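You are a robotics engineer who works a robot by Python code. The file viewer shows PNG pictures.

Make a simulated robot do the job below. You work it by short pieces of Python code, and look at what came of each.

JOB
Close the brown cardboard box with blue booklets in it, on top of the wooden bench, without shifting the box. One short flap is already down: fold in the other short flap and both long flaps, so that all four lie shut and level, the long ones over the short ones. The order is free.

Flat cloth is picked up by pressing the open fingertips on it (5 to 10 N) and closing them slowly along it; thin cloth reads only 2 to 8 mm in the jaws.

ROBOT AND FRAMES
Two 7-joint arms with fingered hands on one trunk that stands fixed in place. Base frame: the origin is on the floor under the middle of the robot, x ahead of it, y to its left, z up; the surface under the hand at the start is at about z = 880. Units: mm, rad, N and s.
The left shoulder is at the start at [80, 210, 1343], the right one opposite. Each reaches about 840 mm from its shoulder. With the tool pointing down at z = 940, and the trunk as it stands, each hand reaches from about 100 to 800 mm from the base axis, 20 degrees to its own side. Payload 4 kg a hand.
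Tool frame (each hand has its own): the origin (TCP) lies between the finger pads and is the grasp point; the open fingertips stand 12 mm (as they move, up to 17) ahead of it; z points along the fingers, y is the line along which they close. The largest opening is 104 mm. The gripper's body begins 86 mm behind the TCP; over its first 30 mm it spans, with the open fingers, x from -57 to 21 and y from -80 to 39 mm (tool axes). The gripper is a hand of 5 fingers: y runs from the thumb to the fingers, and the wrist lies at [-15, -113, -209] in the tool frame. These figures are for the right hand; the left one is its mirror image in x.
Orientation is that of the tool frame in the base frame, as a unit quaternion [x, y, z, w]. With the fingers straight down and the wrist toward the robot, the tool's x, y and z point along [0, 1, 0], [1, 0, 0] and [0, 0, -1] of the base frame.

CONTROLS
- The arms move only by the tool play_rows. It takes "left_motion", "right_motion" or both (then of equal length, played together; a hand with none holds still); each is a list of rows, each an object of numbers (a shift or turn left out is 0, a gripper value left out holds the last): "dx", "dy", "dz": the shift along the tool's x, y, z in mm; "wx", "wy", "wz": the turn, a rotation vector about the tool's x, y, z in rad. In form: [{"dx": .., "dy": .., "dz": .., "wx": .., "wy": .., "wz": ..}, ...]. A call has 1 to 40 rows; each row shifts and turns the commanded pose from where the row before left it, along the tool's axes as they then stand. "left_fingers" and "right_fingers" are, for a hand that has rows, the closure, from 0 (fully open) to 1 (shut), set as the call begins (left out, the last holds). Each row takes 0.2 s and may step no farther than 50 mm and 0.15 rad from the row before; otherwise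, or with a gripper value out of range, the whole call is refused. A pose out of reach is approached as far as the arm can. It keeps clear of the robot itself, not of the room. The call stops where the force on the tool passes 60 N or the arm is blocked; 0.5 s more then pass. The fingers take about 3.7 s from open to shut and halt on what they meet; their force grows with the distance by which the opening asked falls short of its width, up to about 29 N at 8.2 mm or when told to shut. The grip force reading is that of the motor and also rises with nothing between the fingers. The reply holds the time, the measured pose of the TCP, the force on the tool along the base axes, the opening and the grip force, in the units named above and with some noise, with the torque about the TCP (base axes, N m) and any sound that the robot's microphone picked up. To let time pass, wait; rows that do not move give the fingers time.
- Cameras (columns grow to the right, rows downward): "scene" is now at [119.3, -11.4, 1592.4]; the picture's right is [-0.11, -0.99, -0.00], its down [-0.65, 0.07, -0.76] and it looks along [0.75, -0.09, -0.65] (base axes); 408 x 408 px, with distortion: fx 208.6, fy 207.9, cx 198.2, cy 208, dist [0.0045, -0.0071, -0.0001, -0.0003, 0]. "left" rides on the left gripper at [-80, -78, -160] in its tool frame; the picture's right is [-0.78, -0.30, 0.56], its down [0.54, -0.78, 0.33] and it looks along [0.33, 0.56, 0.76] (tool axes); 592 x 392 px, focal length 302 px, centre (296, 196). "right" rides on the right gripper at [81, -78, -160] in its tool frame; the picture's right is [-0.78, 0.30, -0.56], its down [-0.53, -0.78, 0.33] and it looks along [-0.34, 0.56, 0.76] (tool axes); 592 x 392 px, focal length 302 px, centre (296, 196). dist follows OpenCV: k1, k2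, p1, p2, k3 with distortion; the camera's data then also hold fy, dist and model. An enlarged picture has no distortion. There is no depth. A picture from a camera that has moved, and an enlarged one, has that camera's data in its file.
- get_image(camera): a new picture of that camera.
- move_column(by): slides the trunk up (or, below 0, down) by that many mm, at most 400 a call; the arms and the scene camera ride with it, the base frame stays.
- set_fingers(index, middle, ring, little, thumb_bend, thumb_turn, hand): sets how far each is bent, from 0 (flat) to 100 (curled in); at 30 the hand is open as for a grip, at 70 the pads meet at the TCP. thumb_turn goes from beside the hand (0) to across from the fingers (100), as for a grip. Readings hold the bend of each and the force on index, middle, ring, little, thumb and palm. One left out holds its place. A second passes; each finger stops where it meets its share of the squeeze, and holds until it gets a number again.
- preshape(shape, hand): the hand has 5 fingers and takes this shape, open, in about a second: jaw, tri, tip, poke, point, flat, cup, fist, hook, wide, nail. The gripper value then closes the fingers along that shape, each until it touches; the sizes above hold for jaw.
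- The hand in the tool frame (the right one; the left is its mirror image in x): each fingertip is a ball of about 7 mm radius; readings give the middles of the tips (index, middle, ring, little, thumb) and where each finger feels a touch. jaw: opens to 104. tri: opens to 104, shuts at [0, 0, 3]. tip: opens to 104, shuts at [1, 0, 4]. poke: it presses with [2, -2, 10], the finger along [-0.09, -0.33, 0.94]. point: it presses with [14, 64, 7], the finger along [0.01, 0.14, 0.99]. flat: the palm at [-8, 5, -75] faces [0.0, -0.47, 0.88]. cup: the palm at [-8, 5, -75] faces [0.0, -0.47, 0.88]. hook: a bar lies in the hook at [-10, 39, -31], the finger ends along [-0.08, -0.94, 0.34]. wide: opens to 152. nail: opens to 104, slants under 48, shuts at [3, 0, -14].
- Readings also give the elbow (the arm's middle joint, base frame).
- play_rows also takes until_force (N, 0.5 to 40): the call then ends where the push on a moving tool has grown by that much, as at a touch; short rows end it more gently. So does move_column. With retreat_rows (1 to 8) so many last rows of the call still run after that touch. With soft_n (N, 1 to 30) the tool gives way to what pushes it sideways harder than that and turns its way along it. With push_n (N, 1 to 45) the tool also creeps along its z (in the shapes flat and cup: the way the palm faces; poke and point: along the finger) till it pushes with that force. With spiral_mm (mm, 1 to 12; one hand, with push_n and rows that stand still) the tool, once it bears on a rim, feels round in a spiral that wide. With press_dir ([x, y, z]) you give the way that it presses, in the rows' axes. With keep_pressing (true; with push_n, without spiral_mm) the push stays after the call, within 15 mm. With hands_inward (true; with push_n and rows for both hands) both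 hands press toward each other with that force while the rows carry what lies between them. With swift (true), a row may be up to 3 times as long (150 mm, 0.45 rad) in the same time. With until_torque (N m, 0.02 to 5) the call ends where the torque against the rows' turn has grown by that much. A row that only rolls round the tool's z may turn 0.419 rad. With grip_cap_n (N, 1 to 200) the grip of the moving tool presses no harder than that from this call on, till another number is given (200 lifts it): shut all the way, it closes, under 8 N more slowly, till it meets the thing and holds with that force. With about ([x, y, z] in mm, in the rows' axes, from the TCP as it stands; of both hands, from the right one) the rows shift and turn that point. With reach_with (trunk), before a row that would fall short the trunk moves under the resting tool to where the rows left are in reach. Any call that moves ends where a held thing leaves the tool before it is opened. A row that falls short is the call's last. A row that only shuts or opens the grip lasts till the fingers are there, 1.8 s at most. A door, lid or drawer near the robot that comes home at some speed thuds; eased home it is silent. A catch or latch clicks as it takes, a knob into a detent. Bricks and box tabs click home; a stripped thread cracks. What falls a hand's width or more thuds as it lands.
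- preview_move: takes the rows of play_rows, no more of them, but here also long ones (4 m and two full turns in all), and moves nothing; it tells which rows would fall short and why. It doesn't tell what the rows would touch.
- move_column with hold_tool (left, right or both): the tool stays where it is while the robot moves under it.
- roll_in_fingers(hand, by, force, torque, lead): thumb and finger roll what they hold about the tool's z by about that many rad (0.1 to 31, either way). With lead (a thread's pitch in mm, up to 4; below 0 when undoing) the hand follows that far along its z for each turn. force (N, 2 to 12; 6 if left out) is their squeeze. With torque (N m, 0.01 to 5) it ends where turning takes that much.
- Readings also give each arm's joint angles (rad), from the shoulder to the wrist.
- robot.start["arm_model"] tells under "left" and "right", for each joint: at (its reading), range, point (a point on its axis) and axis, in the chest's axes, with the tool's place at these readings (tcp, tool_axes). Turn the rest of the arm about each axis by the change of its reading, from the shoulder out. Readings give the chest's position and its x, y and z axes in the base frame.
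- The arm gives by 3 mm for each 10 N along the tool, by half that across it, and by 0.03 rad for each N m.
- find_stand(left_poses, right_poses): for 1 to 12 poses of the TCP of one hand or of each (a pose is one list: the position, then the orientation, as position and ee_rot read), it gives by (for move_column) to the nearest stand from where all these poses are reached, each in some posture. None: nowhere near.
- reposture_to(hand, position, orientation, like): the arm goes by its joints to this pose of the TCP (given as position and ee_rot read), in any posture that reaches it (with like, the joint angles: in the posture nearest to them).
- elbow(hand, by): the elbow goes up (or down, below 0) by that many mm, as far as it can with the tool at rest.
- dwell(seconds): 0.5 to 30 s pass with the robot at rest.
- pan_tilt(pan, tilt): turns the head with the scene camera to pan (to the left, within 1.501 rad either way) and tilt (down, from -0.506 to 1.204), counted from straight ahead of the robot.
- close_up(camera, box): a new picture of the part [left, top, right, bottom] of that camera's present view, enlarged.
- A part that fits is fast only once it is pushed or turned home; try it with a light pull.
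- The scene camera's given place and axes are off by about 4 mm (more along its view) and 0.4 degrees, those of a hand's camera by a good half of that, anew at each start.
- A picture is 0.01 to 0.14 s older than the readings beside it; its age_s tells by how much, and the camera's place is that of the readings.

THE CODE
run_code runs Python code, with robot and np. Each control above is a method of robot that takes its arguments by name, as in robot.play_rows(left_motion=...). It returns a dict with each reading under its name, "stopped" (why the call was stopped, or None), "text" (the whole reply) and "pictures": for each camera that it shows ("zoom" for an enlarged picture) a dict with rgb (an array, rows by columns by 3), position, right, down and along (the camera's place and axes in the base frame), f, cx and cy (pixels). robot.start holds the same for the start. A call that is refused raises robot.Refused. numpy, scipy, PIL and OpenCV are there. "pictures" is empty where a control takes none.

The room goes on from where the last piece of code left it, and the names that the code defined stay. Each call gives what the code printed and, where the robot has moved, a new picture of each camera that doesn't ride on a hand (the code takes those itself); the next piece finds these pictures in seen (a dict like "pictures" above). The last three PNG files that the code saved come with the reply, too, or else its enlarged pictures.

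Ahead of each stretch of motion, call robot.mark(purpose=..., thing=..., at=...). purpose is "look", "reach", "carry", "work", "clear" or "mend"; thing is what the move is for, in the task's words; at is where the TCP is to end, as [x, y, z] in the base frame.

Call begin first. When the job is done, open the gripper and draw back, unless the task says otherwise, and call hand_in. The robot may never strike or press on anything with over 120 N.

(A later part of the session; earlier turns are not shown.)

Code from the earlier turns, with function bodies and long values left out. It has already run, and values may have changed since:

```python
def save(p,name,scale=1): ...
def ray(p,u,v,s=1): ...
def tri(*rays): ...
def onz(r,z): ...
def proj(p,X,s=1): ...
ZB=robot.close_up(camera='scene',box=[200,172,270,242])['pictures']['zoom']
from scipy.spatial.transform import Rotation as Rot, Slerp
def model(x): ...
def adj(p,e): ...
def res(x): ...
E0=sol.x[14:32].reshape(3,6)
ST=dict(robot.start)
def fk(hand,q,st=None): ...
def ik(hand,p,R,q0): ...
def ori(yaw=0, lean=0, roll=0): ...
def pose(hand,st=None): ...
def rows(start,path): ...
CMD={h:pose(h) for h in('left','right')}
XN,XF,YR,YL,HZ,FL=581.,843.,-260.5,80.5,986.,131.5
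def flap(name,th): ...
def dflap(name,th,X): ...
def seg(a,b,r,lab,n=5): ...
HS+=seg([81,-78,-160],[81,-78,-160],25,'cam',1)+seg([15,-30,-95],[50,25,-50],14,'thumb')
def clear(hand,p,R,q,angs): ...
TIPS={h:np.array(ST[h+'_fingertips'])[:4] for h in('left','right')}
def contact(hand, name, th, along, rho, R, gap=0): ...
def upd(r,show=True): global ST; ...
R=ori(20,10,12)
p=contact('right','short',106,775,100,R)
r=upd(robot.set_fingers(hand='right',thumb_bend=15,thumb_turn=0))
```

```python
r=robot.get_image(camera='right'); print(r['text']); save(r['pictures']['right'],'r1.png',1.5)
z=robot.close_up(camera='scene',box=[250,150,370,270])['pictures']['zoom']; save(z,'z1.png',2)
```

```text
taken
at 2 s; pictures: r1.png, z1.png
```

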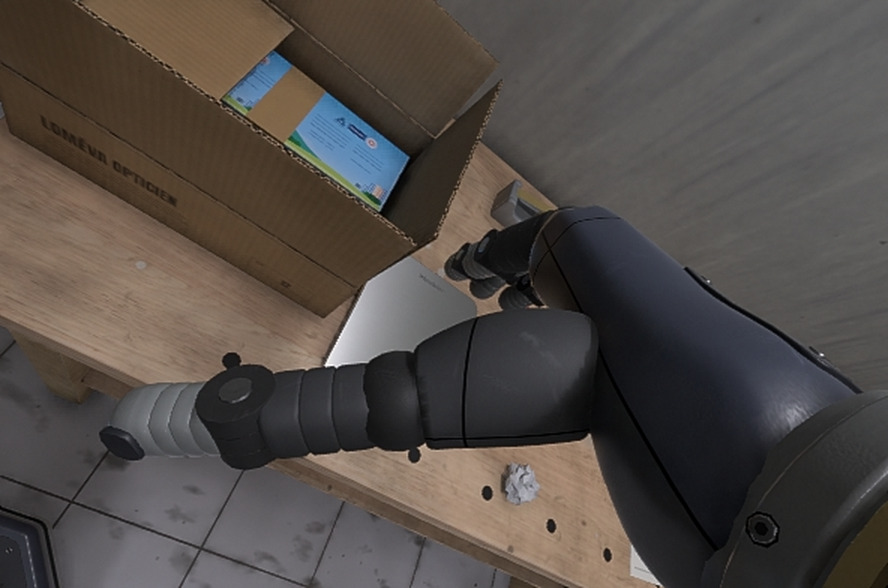

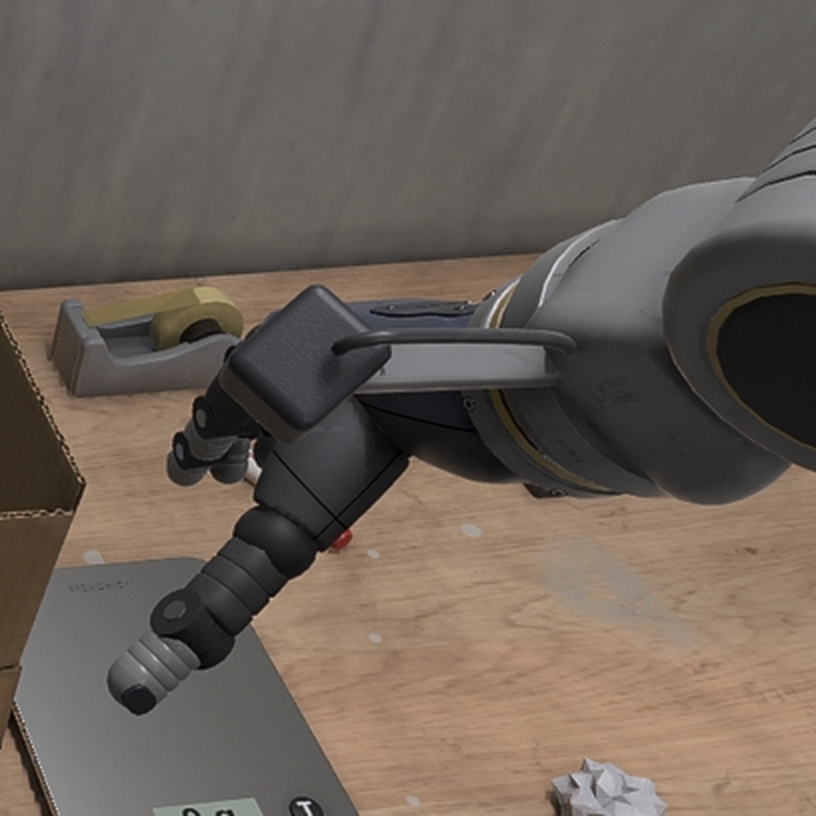

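```python
from scipy.interpolate import CubicSpline, PchipInterpolator
HS=[s for s in HS if s[2]!='thumb']+seg([10,-35,-100],[55,-55,-70],17,'thumbbase')+seg([55,-55,-70],[86,-62.5,-40],11,'thumb')
def tipclear(hand,p,R,angs):
    T=TIPS[hand]; X=np.concatenate([T,T+[0,-2,-25],T+[0,-8,-50]])@R.T+p
    return {n:int((dflap(n,a,X)-9).min()) for n,a in angs.items()}
def spline(ps,Rs,n,ease=(True,True)):
    ps=np.array(ps,float); s=np.r_[0,np.cumsum(np.linalg.norm(np.diff(ps,axis=0),axis=1))]; s/=s[-1]
    cs=CubicSpline(s,ps,bc_type='natural')
    idx=[i for i,R in enumerate(Rs) if R is not None]
    sl=Slerp(s[idx],Rot.from_matrix([Rs[i] for i in idx]))
    v=np.ones(n)
    if ease[0]: v[:3]*=[.3,.6,.85]
    if ease[1]: v[-3:]*=[.85,.6,.3]
    t=np.clip(np.cumsum(v)/v.sum(),0,1)
    return [(cs(ti),sl(ti).as_matrix()) for ti in t]
def check(hand,path,angs,step=1):
    q=np.array(ST[hand+'_joint angles'])
    for i,(p,R) in enumerate(path):
        q,e=ik(hand,p,R,q); a=angs[i] if isinstance(angs,list) else angs; pts=fk(hand,q)[2]
        if i%step==0 or i==len(path)-1: print(i,p.round(),round(e,1),int(np.linalg.norm(pts[5]-pts[1])),clear(hand,p,R,q,a),tipclear(hand,p,R,a))
def shortpose(th,rho=102,gap=0):
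    s=np.clip((105-th)/105,0,1); R=ori(*(np.array((30,4,3))*(1-s)+np.array((20,-2,7))*s))
    return contact('right','short',th,762+14*s,rho,R,gap),R
pA,RA=shortpose(102,gap=3)
appr=spline([CMD['right'][0],[590,-305,1195],[690,-330,1125],pA],[CMD['right'][1],None,RA,RA],13)
ths=list(np.linspace(102,0,18)[1:]); arc=[shortpose(t) for t in ths]
A=dict(near=97,far=95,short=95.5)
check('right',appr+arc,[A]*len(appr)+[{**A,'short':min(t,95.5)} for t in ths])
print(robot.preview_move(right_motion=rows(CMD['right'],appr+arc))['text'])
```

```text
0 [ 430. -261. 1229.] 0.0 263 {'near': (207, 'palm'), 'far': (429, 'palm'), 'short': (220, 'palm')} {'near': 124, 'far': 372, 'short': 138}
1 [ 449. -266. 1227.] 0.0 281 {'near': (196, 'palm'), 'far': (411, 'palm'), 'short': (208, 'palm')} {'near': 112, 'far': 353, 'short': 124}
2 [ 476. -273. 1223.] 0.0 308 {'near': (182, 'palm'), 'far': (385, 'palm'), 'short': (192, 'palm')} {'near': 99, 'far': 326, 'short': 108}
3 [ 508. -282. 1217.] 0.0 341 {'near': (169, 'palm'), 'far': (355, 'palm'), 'short': (177, 'palm')} {'near': 90, 'far': 294, 'short': 94}
4 [ 540. -291. 1210.] 0.0 375 {'near': (159, 'thumb'), 'far': (324, 'palm'), 'short': (164, 'palm')} {'near': 89, 'far': 262, 'short': 87}
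5 [ 572. -300. 1201.] 0.0 410 {'near': (135, 'thumb'), 'far': (293, 'palm'), 'short': (153, 'thumb')} {'near': 97, 'far': 230, 'short': 79}
6 [ 605. -309. 1189.] 0.0 446 {'near': (111, 'thumb'), 'far': (262, 'palm'), 'short': (125, 'thumb')} {'near': 112, 'far': 198, 'short': 69}
7 [ 637. -318. 1175.] 0.0 482 {'near': (88, 'thumb'), 'far': (231, 'palm'), 'short': (97, 'thumb')} {'near': 131, 'far': 166, 'short': 56}
8 [ 665. -326. 1155.] 0.0 515 {'near': (68, 'thumb'), 'far': (201, 'palm'), 'short': (71, 'thumb')} {'near': 150, 'far': 136, 'short': 40}
9 [ 687. -330. 1131.] 0.0 542 {'near': (52, 'thumb'), 'far': (174, 'palm'), 'short': (47, 'thumb')} {'near': 164, 'far': 113, 'short': 22}
10 [ 698. -330. 1105.] 0.0 555 {'near': (40, 'thumb'), 'far': (153, 'palm'), 'short': (23, 'thumb')} {'near': 171, 'far': 101, 'short': 13}
11 [ 704. -328. 1085.] 0.0 562 {'near': (37, 'thumb'), 'far': (140, 'palm'), 'short': (6, 'thumb')} {'near': 173, 'far': 94, 'short': 14}
12 [ 706. -327. 1075.] 0.0 565 {'near': (37, 'thumb'), 'far': (135, 'palm'), 'short': (2, 'thumb')} {'near': 174, 'far': 91, 'short': 14}
13 [ 706. -314. 1080.] 0.0 560 {'near': (33, 'thumb'), 'far': (129, 'palm'), 'short': (-5, 'thumb')} {'near': 173, 'far': 85, 'short': 0}
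14 [ 707. -303. 1084.] 0.0 557 {'near': (33, 'thumb'), 'far': (125, 'palm'), 'short': (-1, 'thumb')} {'near': 173, 'far': 79, 'short': 0}
15 [ 708. -291. 1086.] 0.0 553 {'near': (35, 'thumb'), 'far': (119, 'palm'), 'short': (1, 'thumb')} {'near': 174, 'far': 75, 'short': 0}
16 [ 708. -279. 1087.] 0.0 551 {'near': (37, 'thumb'), 'far': (114, 'palm'), 'short': (5, 'thumb')} {'near': 175, 'far': 71, 'short': 0}
17 [ 709. -267. 1086.] 0.0 548 {'near': (38, 'thumb'), 'far': (109, 'palm'), 'short': (9, 'thumb')} {'near': 176, 'far': 68, 'short': 0}
18 [ 710. -255. 1085.] 0.0 546 {'near': (39, 'thumb'), 'far': (104, 'palm'), 'short': (13, 'thumb')} {'near': 177, 'far': 65, 'short': 0}
19 [ 710. -243. 1082.] 0.0 545 {'near': (40, 'thumb'), 'far': (100, 'palm'), 'short': (17, 'thumb')} {'near': 178, 'far': 64, 'short': 0}
20 [ 711. -232. 1078.] 0.0 544 {'near': (41, 'thumb'), 'far': (96, 'palm'), 'short': (21, 'thumb')} {'near': 178, 'far': 63, 'short': 0}
21 [ 712. -221. 1072.] 0.0 544 {'near': (42, 'thumb'), 'far': (93, 'palm'), 'short': (25, 'thumb')} {'near': 179, 'far': 61, 'short': 0}
22 [ 712. -210. 1065.] 0.0 544 {'near': (42, 'thumb'), 'far': (90, 'palm'), 'short': (28, 'thumb')} {'near': 179, 'far': 60, 'short': 0}
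23 [ 713. -201. 1057.] 0.0 545 {'near': (43, 'thumb'), 'far': (88, 'palm'), 'short': (32, 'thumb')} {'near': 179, 'far': 59, 'short': 0}
24 [ 714. -192. 1048.] 0.0 546 {'near': (43, 'thumb'), 'far': (86, 'palm'), 'short': (35, 'thumb')} {'near': 179, 'far': 57, 'short': 0}
25 [ 714. -185. 1038.] 0.0 548 {'near': (44, 'thumb'), 'far': (84, 'palm'), 'short': (38, 'thumb')} {'near': 179, 'far': 56, 'short': 0}
26 [ 715. -179. 1028.] 0.0 551 {'near': (44, 'thumb'), 'far': (82, 'palm'), 'short': (41, 'thumb')} {'near': 179, 'far': 54, 'short': 0}
27 [ 716. -174. 1016.] 0.0 554 {'near': (44, 'thumb'), 'far': (80, 'palm'), 'short': (44, 'thumb')} {'near': 179, 'far': 53, 'short': 0}
28 [ 717. -171. 1006.] 0.0 558 {'near': (44, 'thumb'), 'far': (79, 'palm'), 'short': (48, 'thumb')} {'near': 179, 'far': 51, 'short': 0}
29 [ 717. -169.  996.] 0.0 561 {'near': (42, 'forearm'), 'far': (77, 'palm'), 'short': (53, 'thumb')} {'near': 179, 'far': 49, 'short': 0}
every row is in reach
right fingertips at the last pose, as now bent (base frame): [[769.0, -143.0, 994.0], [775.0, -158.0, 991.0], [781.0, -174.0, 993.0], [785.0, -191.0, 1010.0], [630.0, -114.0, 1044.0]]
at 2 s; pictures: scene
```

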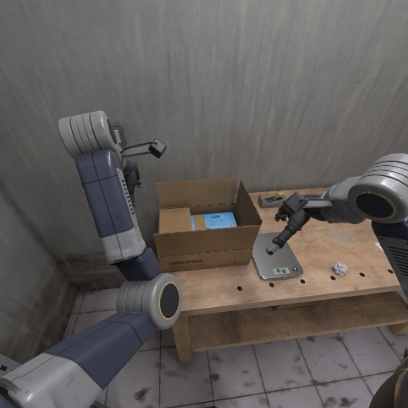

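```python
def shortpose(th,rho=102,gap=0):
    s=np.clip((105-th)/105,0,1); R=ori(*(np.array((35,5,0))*(1-s)+np.array((20,-2,7))*s))
    return contact('right','short',th,762+14*s,rho,R,gap),R
def play(left=None,right=None,show=True,**kw):
    a={}
    if left: a['left_motion']=rows(CMD['left'],left)
    if right: a['right_motion']=rows(CMD['right'],right)
    r=upd(robot.play_rows(**a,**kw),show)
    for h,pth in(('left',left),('right',right)):
        if pth: CMD[h]=pth[-1] if not r['stopped'] else pose(h)
    return r
pA,RA=shortpose(102,gap=5)
appr=spline([CMD['right'][0],[590,-310,1195],[690,-338,1125],pA],[CMD['right'][1],None,RA,RA],13)
check('right',appr[-4:],A)
robot.mark(purpose='reach',thing='the open short flap',at=pA.round().tolist())
r=play(right=appr); print(pA,r['right_fingertips'],r['right_bend'],r['chest position'])
R2=robot.get_image(camera='right')['pictures']['right']; save(R2,'r2.png',1.5)
def zoom(name,box=[130,150,300,320]):
    z=robot.close_up(camera='scene',box=box)['pictures']['zoom']; save(z,name,2); return z
z=zoom('z2.png')
```

```text
0 [ 687. -338. 1130.] 0.2 549 {'near': (56, 'thumb'), 'far': (175, 'palm'), 'short': (49, 'thumb')} {'near': 162, 'far': 116, 'short': 24}
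1 [ 699. -337. 1105.] 0.0 563 {'near': (46, 'thumb'), 'far': (154, 'palm'), 'short': (29, 'thumb')} {'near': 169, 'far': 103, 'short': 17}
2 [ 705. -335. 1085.] 0.0 569 {'near': (44, 'thumb'), 'far': (140, 'palm'), 'short': (17, 'thumb')} {'near': 171, 'far': 95, 'short': 16}
3 [ 708. -333. 1075.] 0.0 572 {'near': (44, 'thumb'), 'far': (134, 'palm'), 'short': (15, 'thumb')} {'near': 172, 'far': 91, 'short': 16}
t 5.2; stopped None; 
left pos [574.5, 109.4, 1254.7] F [-0.2, 0.1, -0.7] T [-0.01, 0.0, 0.03] ff [0.0, 0.1, 0.0, 0.1, 0.0, 0.0] elbow [307.3, 59.4, 1215.4]
right pos [706.3, -332.0, 1074.8] F [-0.1, -0.2, 0.3] T [0.03, -0.01, -0.01] ff [0.0, 0.0, 0.1, 0.0, 0.0, 0.0] elbow [309.3, -373.9, 1237.9]
["right joints allow a turn about the tool's z of: [2.094, -0.175]"]
[ 707.72431321 -333.12672726 1074.8993897 ] [[6.2, 58.1, 2.7], [-11.0, 58.7, 3.9], [-27.6, 58.4, 0.2], [-43.8, 56.5, -18.6], [108.0, -39.8, -86.2]] [30.0, 30.0, 30.0, 30.0, 18.0, 1.0] [5.6, -2.1, 1342.3]
at 5 s; pictures: scene, r2.png, z2.png
```

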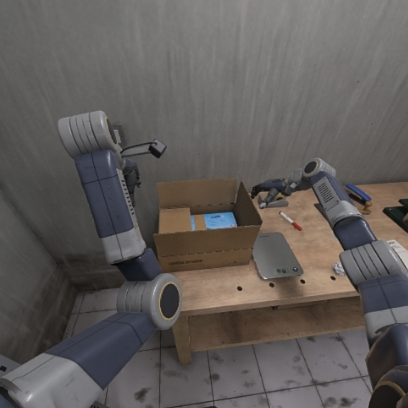

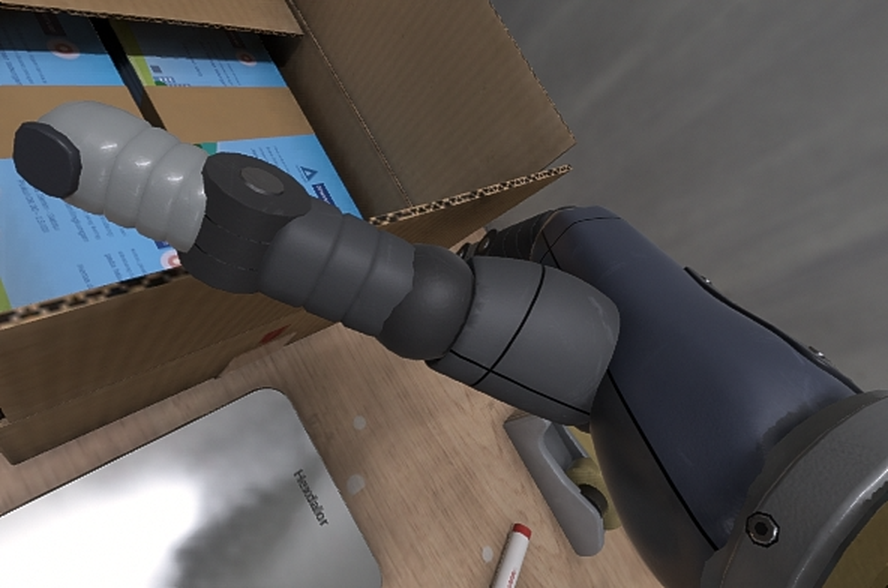

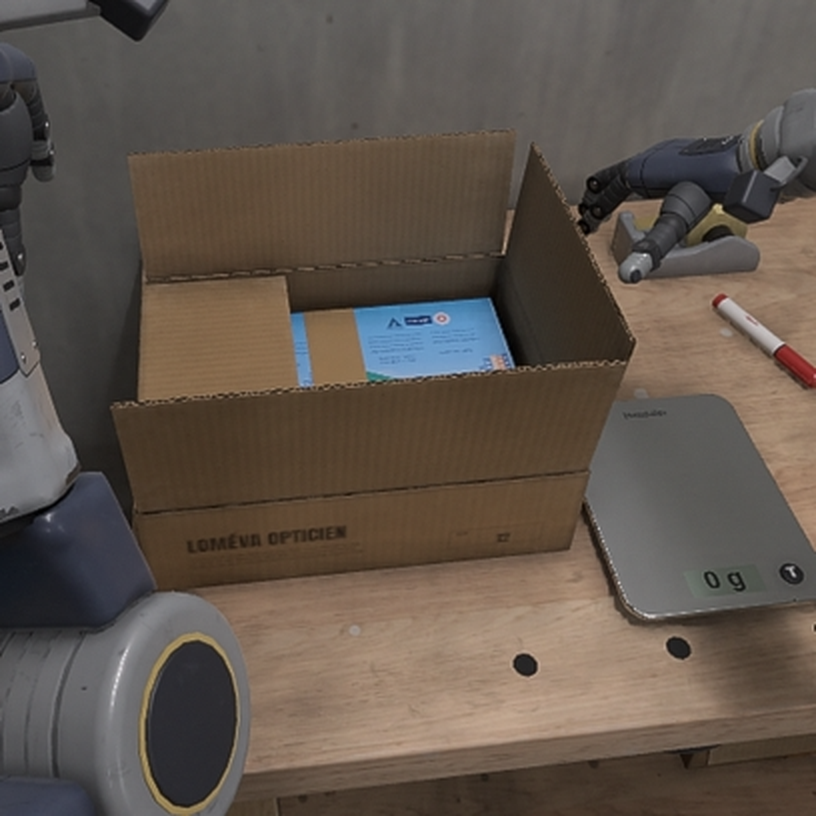

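```python
HS=[s for s in HS if not s[2].startswith('thumb')]+seg([10,-35,-100],[60,-45,-98],17,'thumbbase')+seg([60,-45,-98],[108,-40,-86],11,'thumb')
ths=list(np.linspace(102,0,21)[1:]); arc=[shortpose(t) for t in ths]
check('right',arc,[{**A,'short':min(t,95.5)} for t in ths],4)
robot.mark(purpose='work',thing='the open short flap',at=arc[-1][0].round().tolist())
r=play(right=arc,until_force=8,show='right'); print(arc[-1][0],r['right_fingertips'])
R3=robot.get_image(camera='right')['pictures']['right']; save(R3,'r3.png',1.5)
L3=robot.get_image(camera='left')['pictures']['left']; save(L3,'l3.png',1.5)
z=zoom('z3.png')
```

```text
0 [ 708. -319. 1080.] 0.0 565 {'near': (53, 'thumb'), 'far': (128, 'palm'), 'short': (41, 'thumb')} {'near': 171, 'far': 84, 'short': 2}
4 [ 710. -279. 1086.] 0.0 552 {'near': (64, 'thumb'), 'far': (111, 'palm'), 'short': (53, 'palm')} {'near': 174, 'far': 69, 'short': 0}
8 [ 711. -238. 1079.] 0.0 545 {'near': (66, 'thumb'), 'far': (96, 'palm'), 'short': (64, 'palm')} {'near': 177, 'far': 62, 'short': 0}
12 [ 713. -202. 1057.] 0.0 544 {'near': (62, 'thumb'), 'far': (87, 'palm'), 'short': (72, 'palm')} {'near': 179, 'far': 58, 'short': 0}
16 [ 716. -177. 1023.] 0.0 551 {'near': (62, 'cam'), 'far': (81, 'palm'), 'short': (77, 'palm')} {'near': 179, 'far': 53, 'short': 0}
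19 [ 717. -169.  996.] 0.0 559 {'near': (42, 'forearm'), 'far': (77, 'palm'), 'short': (72, 'palm')} {'near': 179, 'far': 49, 'short': 0}
t 14.1; stopped None; 
right pos [715.7, -169.6, 997.2] F [-0.5, -0.1, 2.1] T [0.05, -0.12, 0.0] ff [0.0, 1.7, 0.0, 0.1, 0.1, 0.0] elbow [322.8, -313.1, 1202.9]
['right_touch: [-, [-15.4, 61.5, 11.0], -, -, -]', "right joints allow a turn about the tool's z of: [1.396, -0.349]", 'heard: thud']
[ 717.23932326 -168.83368222  995.72206316] [[6.2, 58.1, 2.7], [-11.0, 58.7, 3.9], [-27.6, 58.4, 0.2], [-43.8, 56.5, -18.6], [108.0, -39.8, -86.2]]
at 14 s; pictures: scene, r3.png, l3.png, z3.png
```

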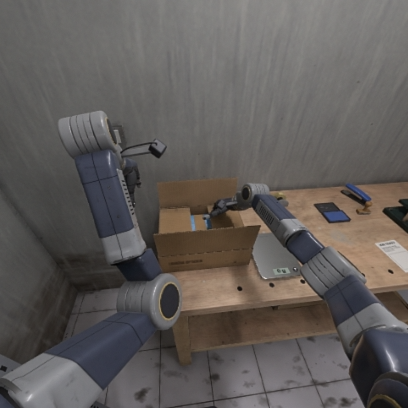

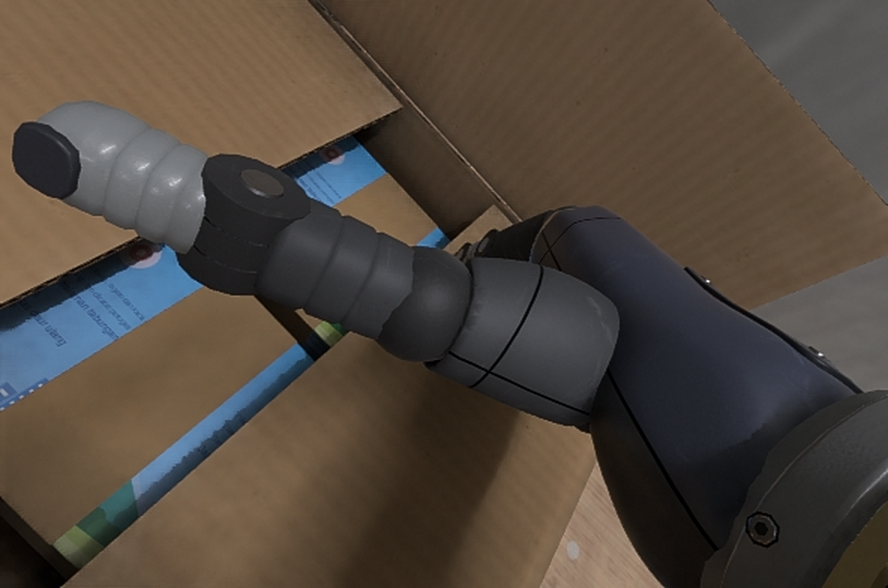

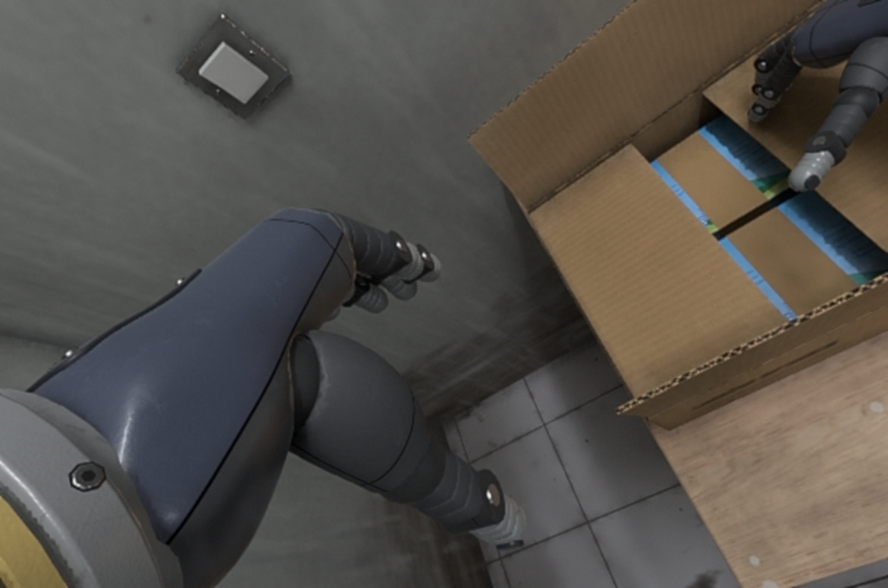

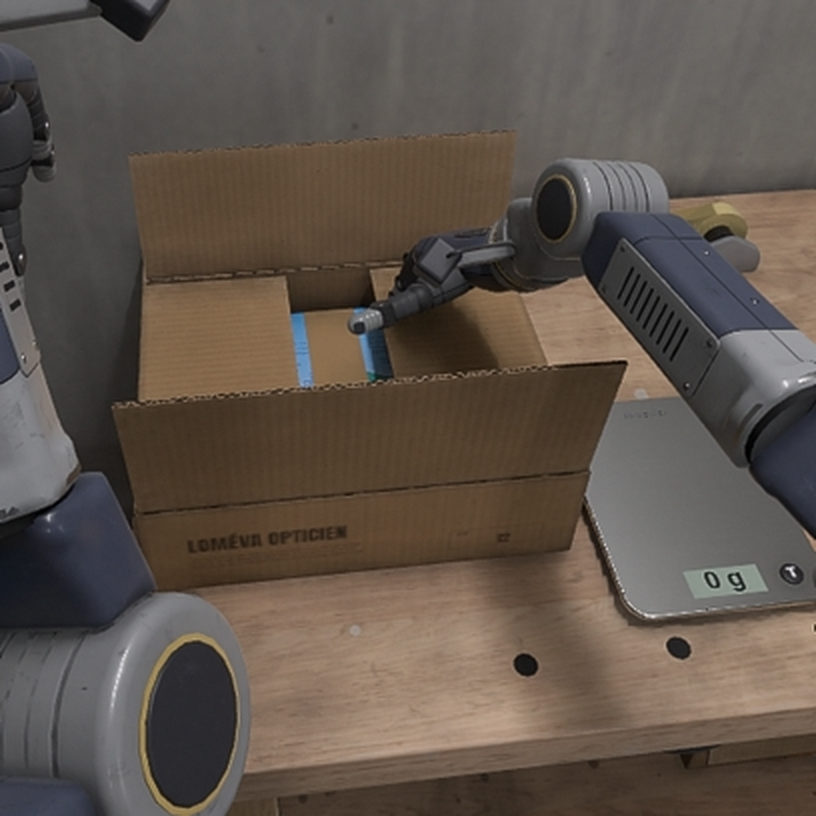

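```python
p,R=CMD['right']
up=[(p+np.array([0,0,dz]),R) for dz in(4,12,24,36)]
robot.mark(purpose='clear',thing='the folded short flap',at=up[-1][0].round().tolist())
r=play(right=up,show='right')
R4=robot.get_image(camera='right')['pictures']['right']; save(R4,'r4.png',1.5)
L4=robot.get_image(camera='left')['pictures']['left']; save(L4,'l4.png',1.5)
z=zoom('z4.png')
```

```text
t 15.2; stopped None; 
right pos [715.3, -167.5, 1033.2] F [-0.6, 0.2, 0.6] T [-0.01, 0.01, -0.02] ff [0.0, 0.0, 0.1, 0.0, 0.0, 0.1] elbow [331.8, -321.7, 1218.5]
["right joints allow a turn about the tool's z of: [1.396, -0.524]"]
at 15 s; pictures: scene, r4.png, l4.png, z4.png
```

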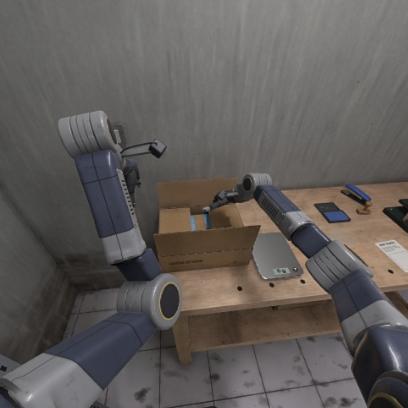

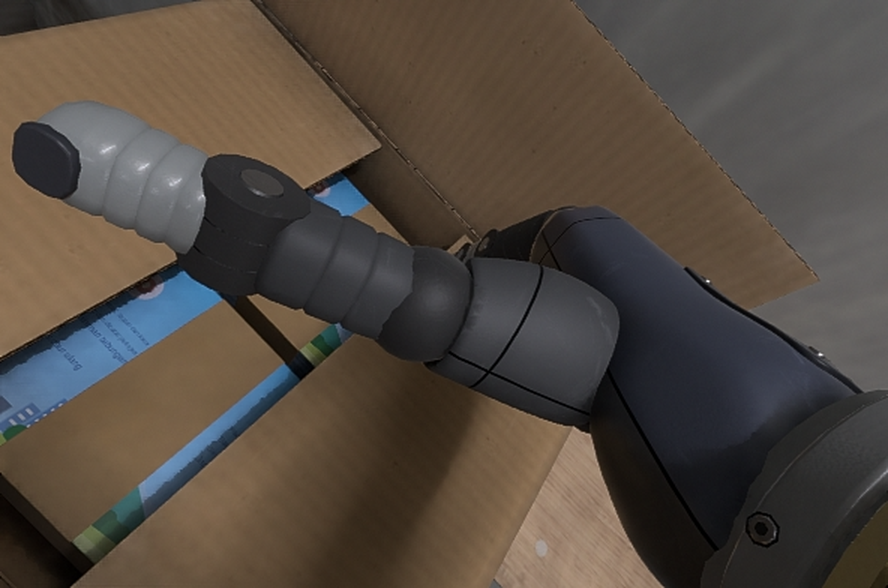

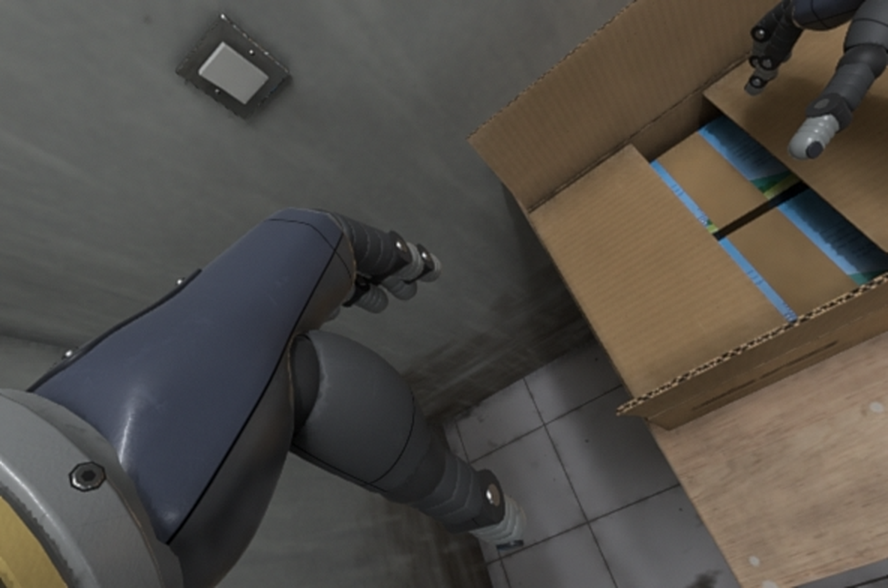

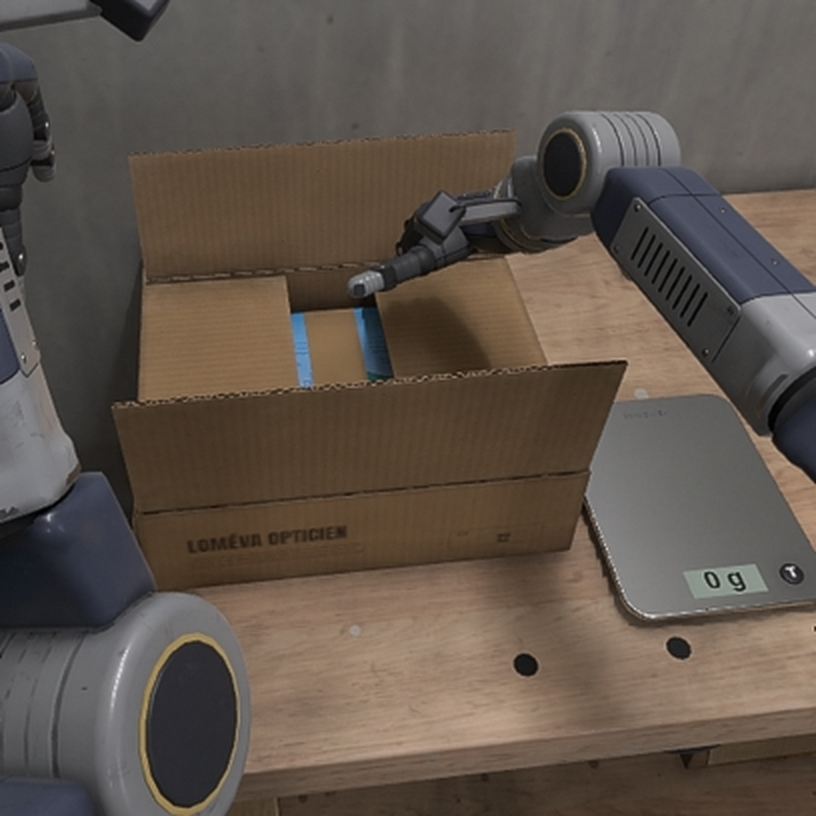

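```python
def nearpose(th,rho=102,gap=0):
    s=np.clip((105-th)/105,0,1); R=ori(*(np.array((8,14,0))*(1-s)+np.array((6,12,0))*s))
    return contact('right','near',th,-140,rho,R,gap),R
pB,RB=nearpose(102,gap=4); print(pB)
p,R=CMD['right']
appr=spline([p,[690,-163,1115],[600,-157,1160],[505,-152,1143],[484,-150,1105],pB],[R,None,None,RB,RB,RB],15)
A=dict(near=97,far=95,short=0)
check('right',appr,A)
ths=list(np.linspace(102,3,21)[1:]); arc=[nearpose(t) for t in ths]
print(robot.preview_move(right_motion=rows(CMD['right'],appr+arc))['text'])
```

```text
[ 486.37917239 -137.10787641 1072.32175213]
0 [ 716. -168. 1041.] 0.0 548 {'near': (70, 'thumb'), 'far': (83, 'palm'), 'short': (118, 'palm')} {'near': 183, 'far': 55, 'short': 45}
1 [ 712. -167. 1059.] 0.0 537 {'near': (72, 'thumb'), 'far': (90, 'palm'), 'short': (136, 'palm')} {'near': 181, 'far': 61, 'short': 64}
2 [ 706. -165. 1083.] 0.0 522 {'near': (79, 'thumb'), 'far': (106, 'palm'), 'short': (162, 'palm')} {'near': 177, 'far': 70, 'short': 90}
3 [ 694. -163. 1109.] 0.0 501 {'near': (89, 'thumb'), 'far': (131, 'palm'), 'short': (188, 'palm')} {'near': 169, 'far': 86, 'short': 117}
4 [ 676. -162. 1129.] 0.0 475 {'near': (97, 'thumb'), 'far': (160, 'palm'), 'short': (210, 'palm')} {'near': 156, 'far': 107, 'short': 139}
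5 [ 651. -160. 1145.] 0.0 444 {'near': (104, 'thumb'), 'far': (192, 'palm'), 'short': (226, 'palm')} {'near': 135, 'far': 134, 'short': 156}
6 [ 623. -158. 1155.] 0.0 408 {'near': (112, 'thumb'), 'far': (225, 'palm'), 'short': (237, 'palm')} {'near': 112, 'far': 166, 'short': 168}
7 [ 591. -156. 1161.] 0.0 371 {'near': (115, 'palm'), 'far': (259, 'palm'), 'short': (244, 'palm')} {'near': 87, 'far': 198, 'short': 175}
8 [ 560. -154. 1163.] 0.0 334 {'near': (112, 'palm'), 'far': (291, 'palm'), 'short': (247, 'palm')} {'near': 65, 'far': 230, 'short': 179}
9 [ 531. -153. 1158.] 0.0 299 {'near': (110, 'palm'), 'far': (319, 'palm'), 'short': (245, 'palm')} {'near': 46, 'far': 259, 'short': 175}
10 [ 506. -152. 1144.] 0.0 270 {'near': (105, 'palm'), 'far': (340, 'palm'), 'short': (238, 'palm')} {'near': 28, 'far': 282, 'short': 164}
11 [ 489. -152. 1120.] 0.0 256 {'near': (94, 'palm'), 'far': (351, 'palm'), 'short': (221, 'palm')} {'near': 13, 'far': 297, 'short': 143}
12 [ 483. -148. 1097.] 0.0 257 {'near': (80, 'palm'), 'far': (351, 'palm'), 'short': (202, 'palm')} {'near': 13, 'far': 300, 'short': 122}
13 [ 485. -141. 1080.] 0.0 264 {'near': (69, 'palm'), 'far': (347, 'palm'), 'short': (186, 'palm')} {'near': 13, 'far': 297, 'short': 106}
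14 [ 486. -137. 1072.] 0.0 268 {'near': (64, 'palm'), 'far': (344, 'palm'), 'short': (179, 'palm')} {'near': 13, 'far': 295, 'short': 98}
every row is in reach
right fingertips at the last pose, as now bent (base frame): [[679.0, -122.0, 1001.0], [682.0, -139.0, 1000.0], [683.0, -156.0, 1004.0], [677.0, -173.0, 1022.0], [554.0, -33.0, 1067.0]]
at 15 s; pictures: scene
```

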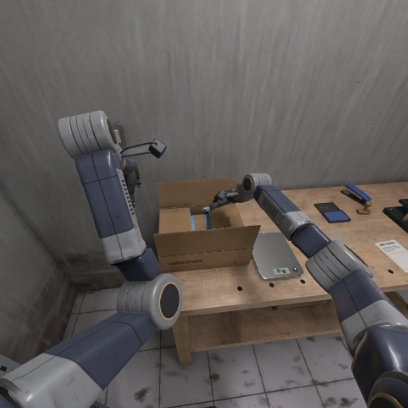

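```python
p,R=CMD['right']
appr=spline([p,[688,-162,1112],[600,-151,1156],[503,-141,1143],[482,-138,1105],pB],[R,None,None,RB,RB,RB],15,ease=(False,True))
robot.mark(purpose='reach',thing='the near long flap',at=pB.round().tolist())
r=play(right=appr,show='right')
z=zoom('z5.png')
if not r['stopped'] and np.linalg.norm(np.array(r['right_position'])-pB)<6 and max(r['right_finger forces'])<0.5:
    ths=list(np.linspace(102,6,19)[1:])+[4,2.5,1.3,0.5,0]; arc=[nearpose(t) for t in ths]
    robot.mark(purpose='work',thing='the near long flap',at=arc[-1][0].round().tolist())
    r=play(right=arc,until_force=8,show='right'); print(arc[-1][0])
    L6=robot.get_image(camera='left')['pictures']['left']; save(L6,'l6.png',1.5)
    z=zoom('z6.png')
```

```text
t 18.5; stopped None; 
right pos [483.7, -136.6, 1071.9] F [0.2, 0.0, 0.3] T [-0.03, 0.02, -0.03] ff [0.0, 0.0, 0.1, 0.1, 0.0, 0.0] elbow [165.3, -387.8, 1119.3]
["right joints allow a turn about the tool's z of: [1.047, -4.014]"]
t 27.4; stopped None; 
right pos [623.5, -133.5, 987.4] F [-1.1, -0.3, 2.3] T [-0.03, -0.12, 0.02] ff [0.0, 1.5, 0.0, 0.0, 0.1, 0.1] elbow [237.3, -358.9, 1136.0]
['right_touch: [-, [-10.2, 61.8, 10.7], -, -, -]', "right joints allow a turn about the tool's z of: [2.269, -2.094]"]
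[ 623.94104688 -135.14675503  986.61035939]
at 27 s; pictures: scene, z5.png, l6.png, z6.png
```

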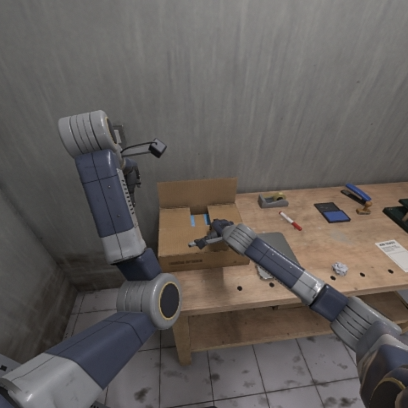

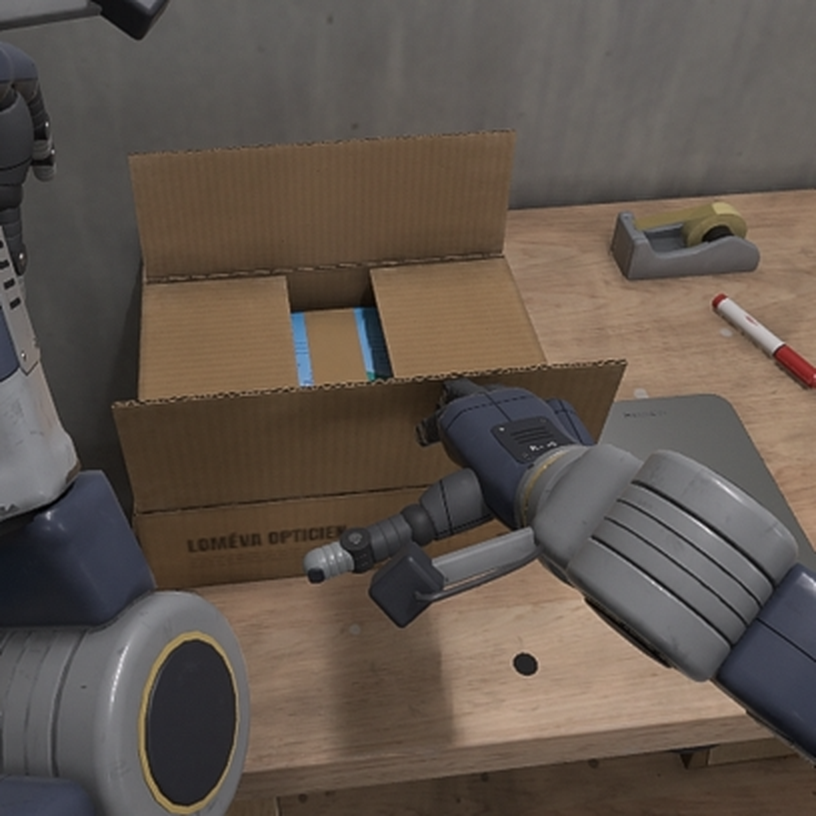

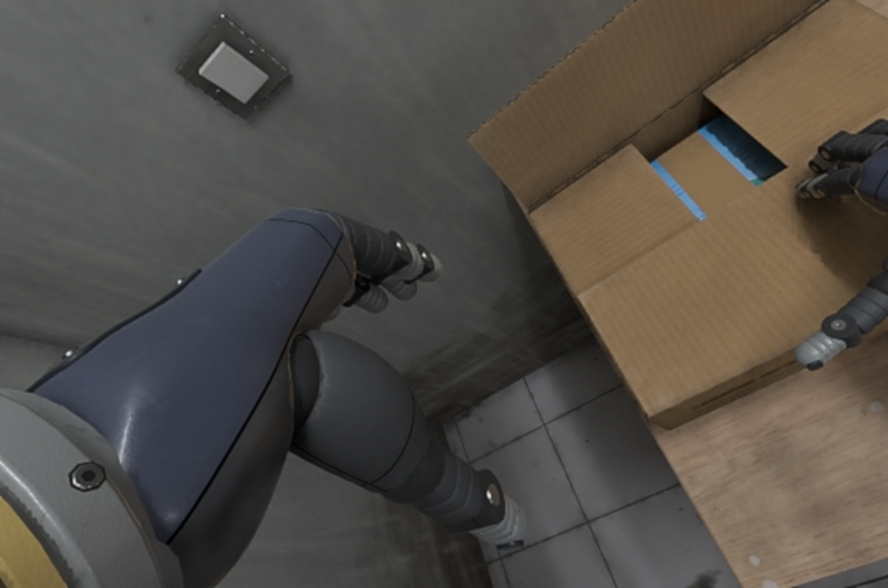

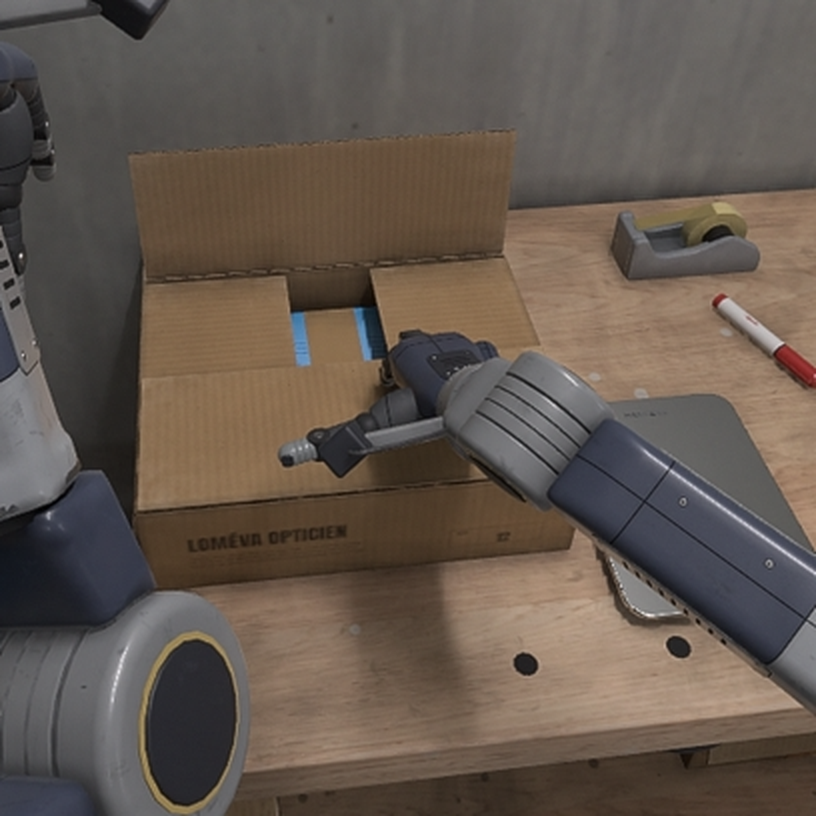

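```python
Z6=robot.close_up(camera='scene',box=[145,200,215,270])['pictures']['zoom']; save(Z6,'z6b.png',2)
ZL6=robot.close_up(camera='left',box=[310,120,560,300])['pictures']['zoom']; save(ZL6,'l6b.png',2)
print(tri(ray(adj(z,E0[0]),141,379,2),ray(adj(L6,E0[1]),580,294,1.5)))
def farpose(th,rho=104,gap=0):
    s=np.clip((105-th)/105,0,1); R=ori(*(np.array((3,27,0))*(1-s)+np.array((4,0,0))*s))
    return contact('right','far',th,-140,rho,R,gap),R
q=np.array(ST['right_joint angles'])
for th in(102,95,85,75,60,45,30,15,0):
    p,R=farpose(th); q,e=ik('right',p,R,q); pts=fk('right',q)[2]; a=dict(near=0,far=min(th,95))
    print(th,p.round(),round(e,1),int(np.linalg.norm(pts[5]-pts[1])),clear('right',p,R,q,a),tipclear('right',p,R,a))
```

```text
(array([709.8,  78.8, 990.8]), [1.9, 1.9])
102 [ 832. -132. 1060.] 0.2 579 {'near': (128, 'thumb'), 'far': (27, 'palm')} {'near': 189, 'far': 0}
95 [ 817. -132. 1067.] 0.0 565 {'near': (134, 'thumb'), 'far': (41, 'palm')} {'near': 179, 'far': -4}
85 [ 793. -132. 1073.] 0.0 546 {'near': (140, 'thumb'), 'far': (43, 'palm')} {'near': 162, 'far': -4}
75 [ 769. -132. 1074.] 0.0 527 {'near': (144, 'thumb'), 'far': (44, 'palm')} {'near': 143, 'far': -3}
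60 [ 742. -132. 1069.] 0.0 510 {'near': (144, 'thumb'), 'far': (45, 'palm')} {'near': 119, 'far': 0}
45 [ 717. -133. 1058.] 0.0 498 {'near': (137, 'thumb'), 'far': (50, 'palm')} {'near': 93, 'far': 0}
30 [ 698. -133. 1042.] 0.0 493 {'near': (121, 'palm'), 'far': (58, 'palm')} {'near': 65, 'far': 0}
15 [ 685. -133. 1022.] 0.0 496 {'near': (100, 'palm'), 'far': (67, 'palm')} {'near': 38, 'far': 0}
0 [ 680. -133.  999.] 0.0 508 {'near': (76, 'palm'), 'far': (77, 'palm')} {'near': 17, 'far': 0}
at 27 s; pictures: z6b.png, l6b.png
```

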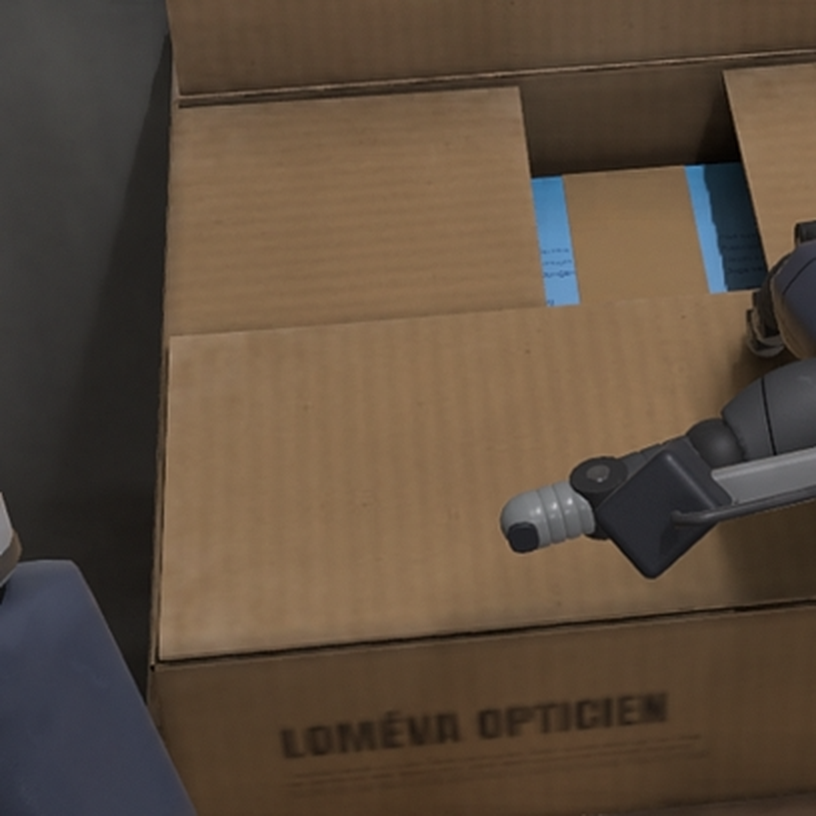

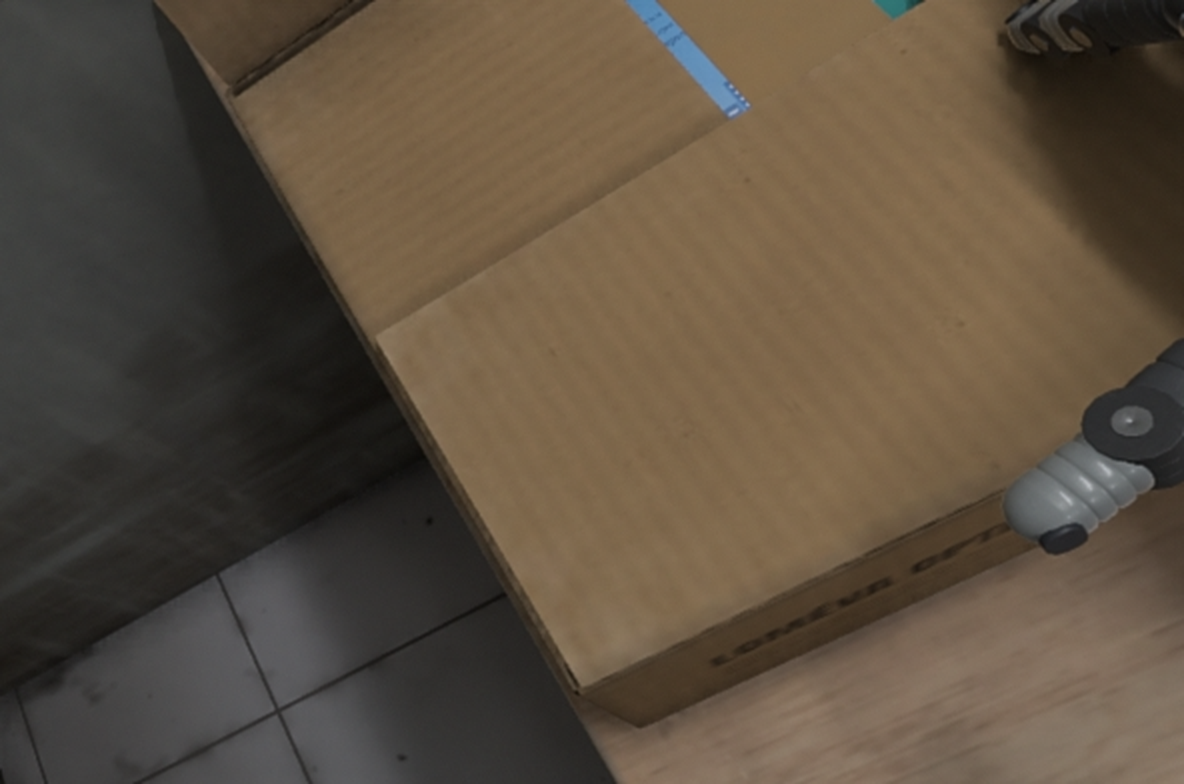

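```python
for n,a,b in[('hinge',(160,660),(580,690)),('free',(170,338),(377,335)),('short far',(178,108),(234,97))]:
    print(n,tri(ray(adj(Z6,E0[0]),*a,2),ray(adj(ZL6,E0[1]),*b,2)))
def farpose(th,rho=106,gap=0):
    s=np.clip((102-th)/80,0,1); R=ori(*(np.array((3,28,0))*(1-s)+np.array((4,2,0))*s))
    return contact('right','far',th,-140,rho,R,gap),R
pC,RC=farpose(102,gap=3); print(pC)
p,R=CMD['right']
appr=spline([p,[640,-135,1025],[715,-134,1102],[800,-133,1122],[832,-132,1095],pC],[R,None,None,RC,RC,RC],14)
A=dict(near=0,far=95)
check('right',appr,A)
ths=list(np.linspace(102,6,19)[1:])+[4,2.5,1.3,0.3,-0.5]; arc=[farpose(t) for t in ths]
print(robot.preview_move(right_motion=rows(CMD['right'],appr+arc))['text'])
print('far top R', tri(ray(adj(R4,E0[2]*0),819,280,1.5),ray(adj(ZB,E0[0]),437,61,2),ray(R2,576,147,1.5)))
```

```text
hinge (array([577.2,  80. , 988.5]), [0.6, 0.6])
free (array([709.3,  79.2, 990.9]), [0.4, 0.4])
short far (array([836.6,  80.5, 985.7]), [0.1, 0.1])
[ 836.93413308 -131.82342058 1060.03044392]
0 [ 627. -135.  994.] 0.0 429 {'near': (75, 'palm'), 'far': (197, 'palm')} {'near': 8, 'far': 148}
1 [ 633. -135. 1010.] 0.0 427 {'near': (88, 'thumb'), 'far': (194, 'palm')} {'near': 24, 'far': 144}
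2 [ 643. -135. 1030.] 0.0 426 {'near': (106, 'thumb'), 'far': (189, 'palm')} {'near': 46, 'far': 137}
3 [ 658. -135. 1053.] 0.0 430 {'near': (125, 'thumb'), 'far': (178, 'palm')} {'near': 71, 'far': 124}
4 [ 676. -134. 1073.] 0.0 438 {'near': (143, 'thumb'), 'far': (166, 'palm')} {'near': 95, 'far': 108}
5 [ 698. -134. 1090.] 0.0 451 {'near': (159, 'thumb'), 'far': (153, 'palm')} {'near': 119, 'far': 89}
6 [ 722. -134. 1106.] 0.0 468 {'near': (173, 'thumb'), 'far': (140, 'palm')} {'near': 144, 'far': 67}
7 [ 748. -134. 1119.] 0.0 488 {'near': (183, 'thumb'), 'far': (127, 'palm')} {'near': 169, 'far': 46}
8 [ 775. -133. 1125.] 0.0 510 {'near': (187, 'thumb'), 'far': (112, 'palm')} {'near': 190, 'far': 30}
9 [ 802. -133. 1121.] 0.0 534 {'near': (181, 'thumb'), 'far': (93, 'palm')} {'near': 204, 'far': 19}
10 [ 825. -132. 1105.] 0.0 559 {'near': (168, 'thumb'), 'far': (66, 'palm')} {'near': 209, 'far': 17}
11 [ 835. -132. 1085.] 0.0 574 {'near': (150, 'thumb'), 'far': (44, 'palm')} {'near': 205, 'far': 15}
12 [ 837. -132. 1069.] 0.0 579 {'near': (135, 'thumbbase'), 'far': (30, 'palm')} {'near': 197, 'far': 8}
13 [ 837. -132. 1060.] 0.0 581 {'near': (126, 'thumbbase'), 'far': (24, 'palm')} {'near': 192, 'far': 0}
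every row is in reach
right fingertips at the last pose, as now bent (base frame): [[734.0, -122.0, 995.0], [737.0, -139.0, 994.0], [738.0, -155.0, 998.0], [735.0, -172.0, 1017.0], [626.0, -27.0, 1080.0]]
far top R (array([ 851.6, -258.9, 1117.8]), [0.7, 0.8, 0.8])
at 27 s; pictures: scene
```

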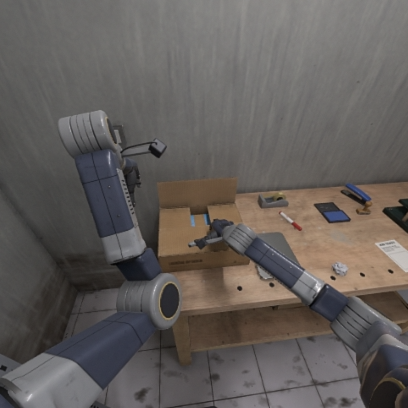

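```python
pC,RC=farpose(102,rho=110,gap=2)
p,R=CMD['right']
appr=spline([p,[640,-135,1025],[715,-134,1102],[800,-133,1123],[832,-132,1097],pC],[R,None,None,RC,RC,RC],14)
robot.mark(purpose='reach',thing='the far long flap',at=pC.round().tolist())
r=play(right=appr,show='right'); print(pC)
L7=robot.get_image(camera='left')['pictures']['left']; save(L7,'l7.png',1.5)
R7=robot.get_image(camera='right')['pictures']['right']; save(R7,'r7.png',1.5)
z=zoom('z7.png')
```

```text
t 31.3; stopped None; 
right pos [835.9, -131.8, 1063.6] F [0.0, 0.0, 0.8] T [-0.02, 0.01, -0.01] ff [0.8, 0.0, 0.1, 0.0, 0.0, 0.1] elbow [356.1, -257.6, 1229.4]
['right_touch: [[9.4, 32.3, -44.3], -, -, -, -]', "right joints allow a turn about the tool's z of: [0.698, 0.0]"]
[ 836.78763225 -131.82342058 1064.15094601]
at 31 s; pictures: scene, l7.png, r7.png, z7.png
```

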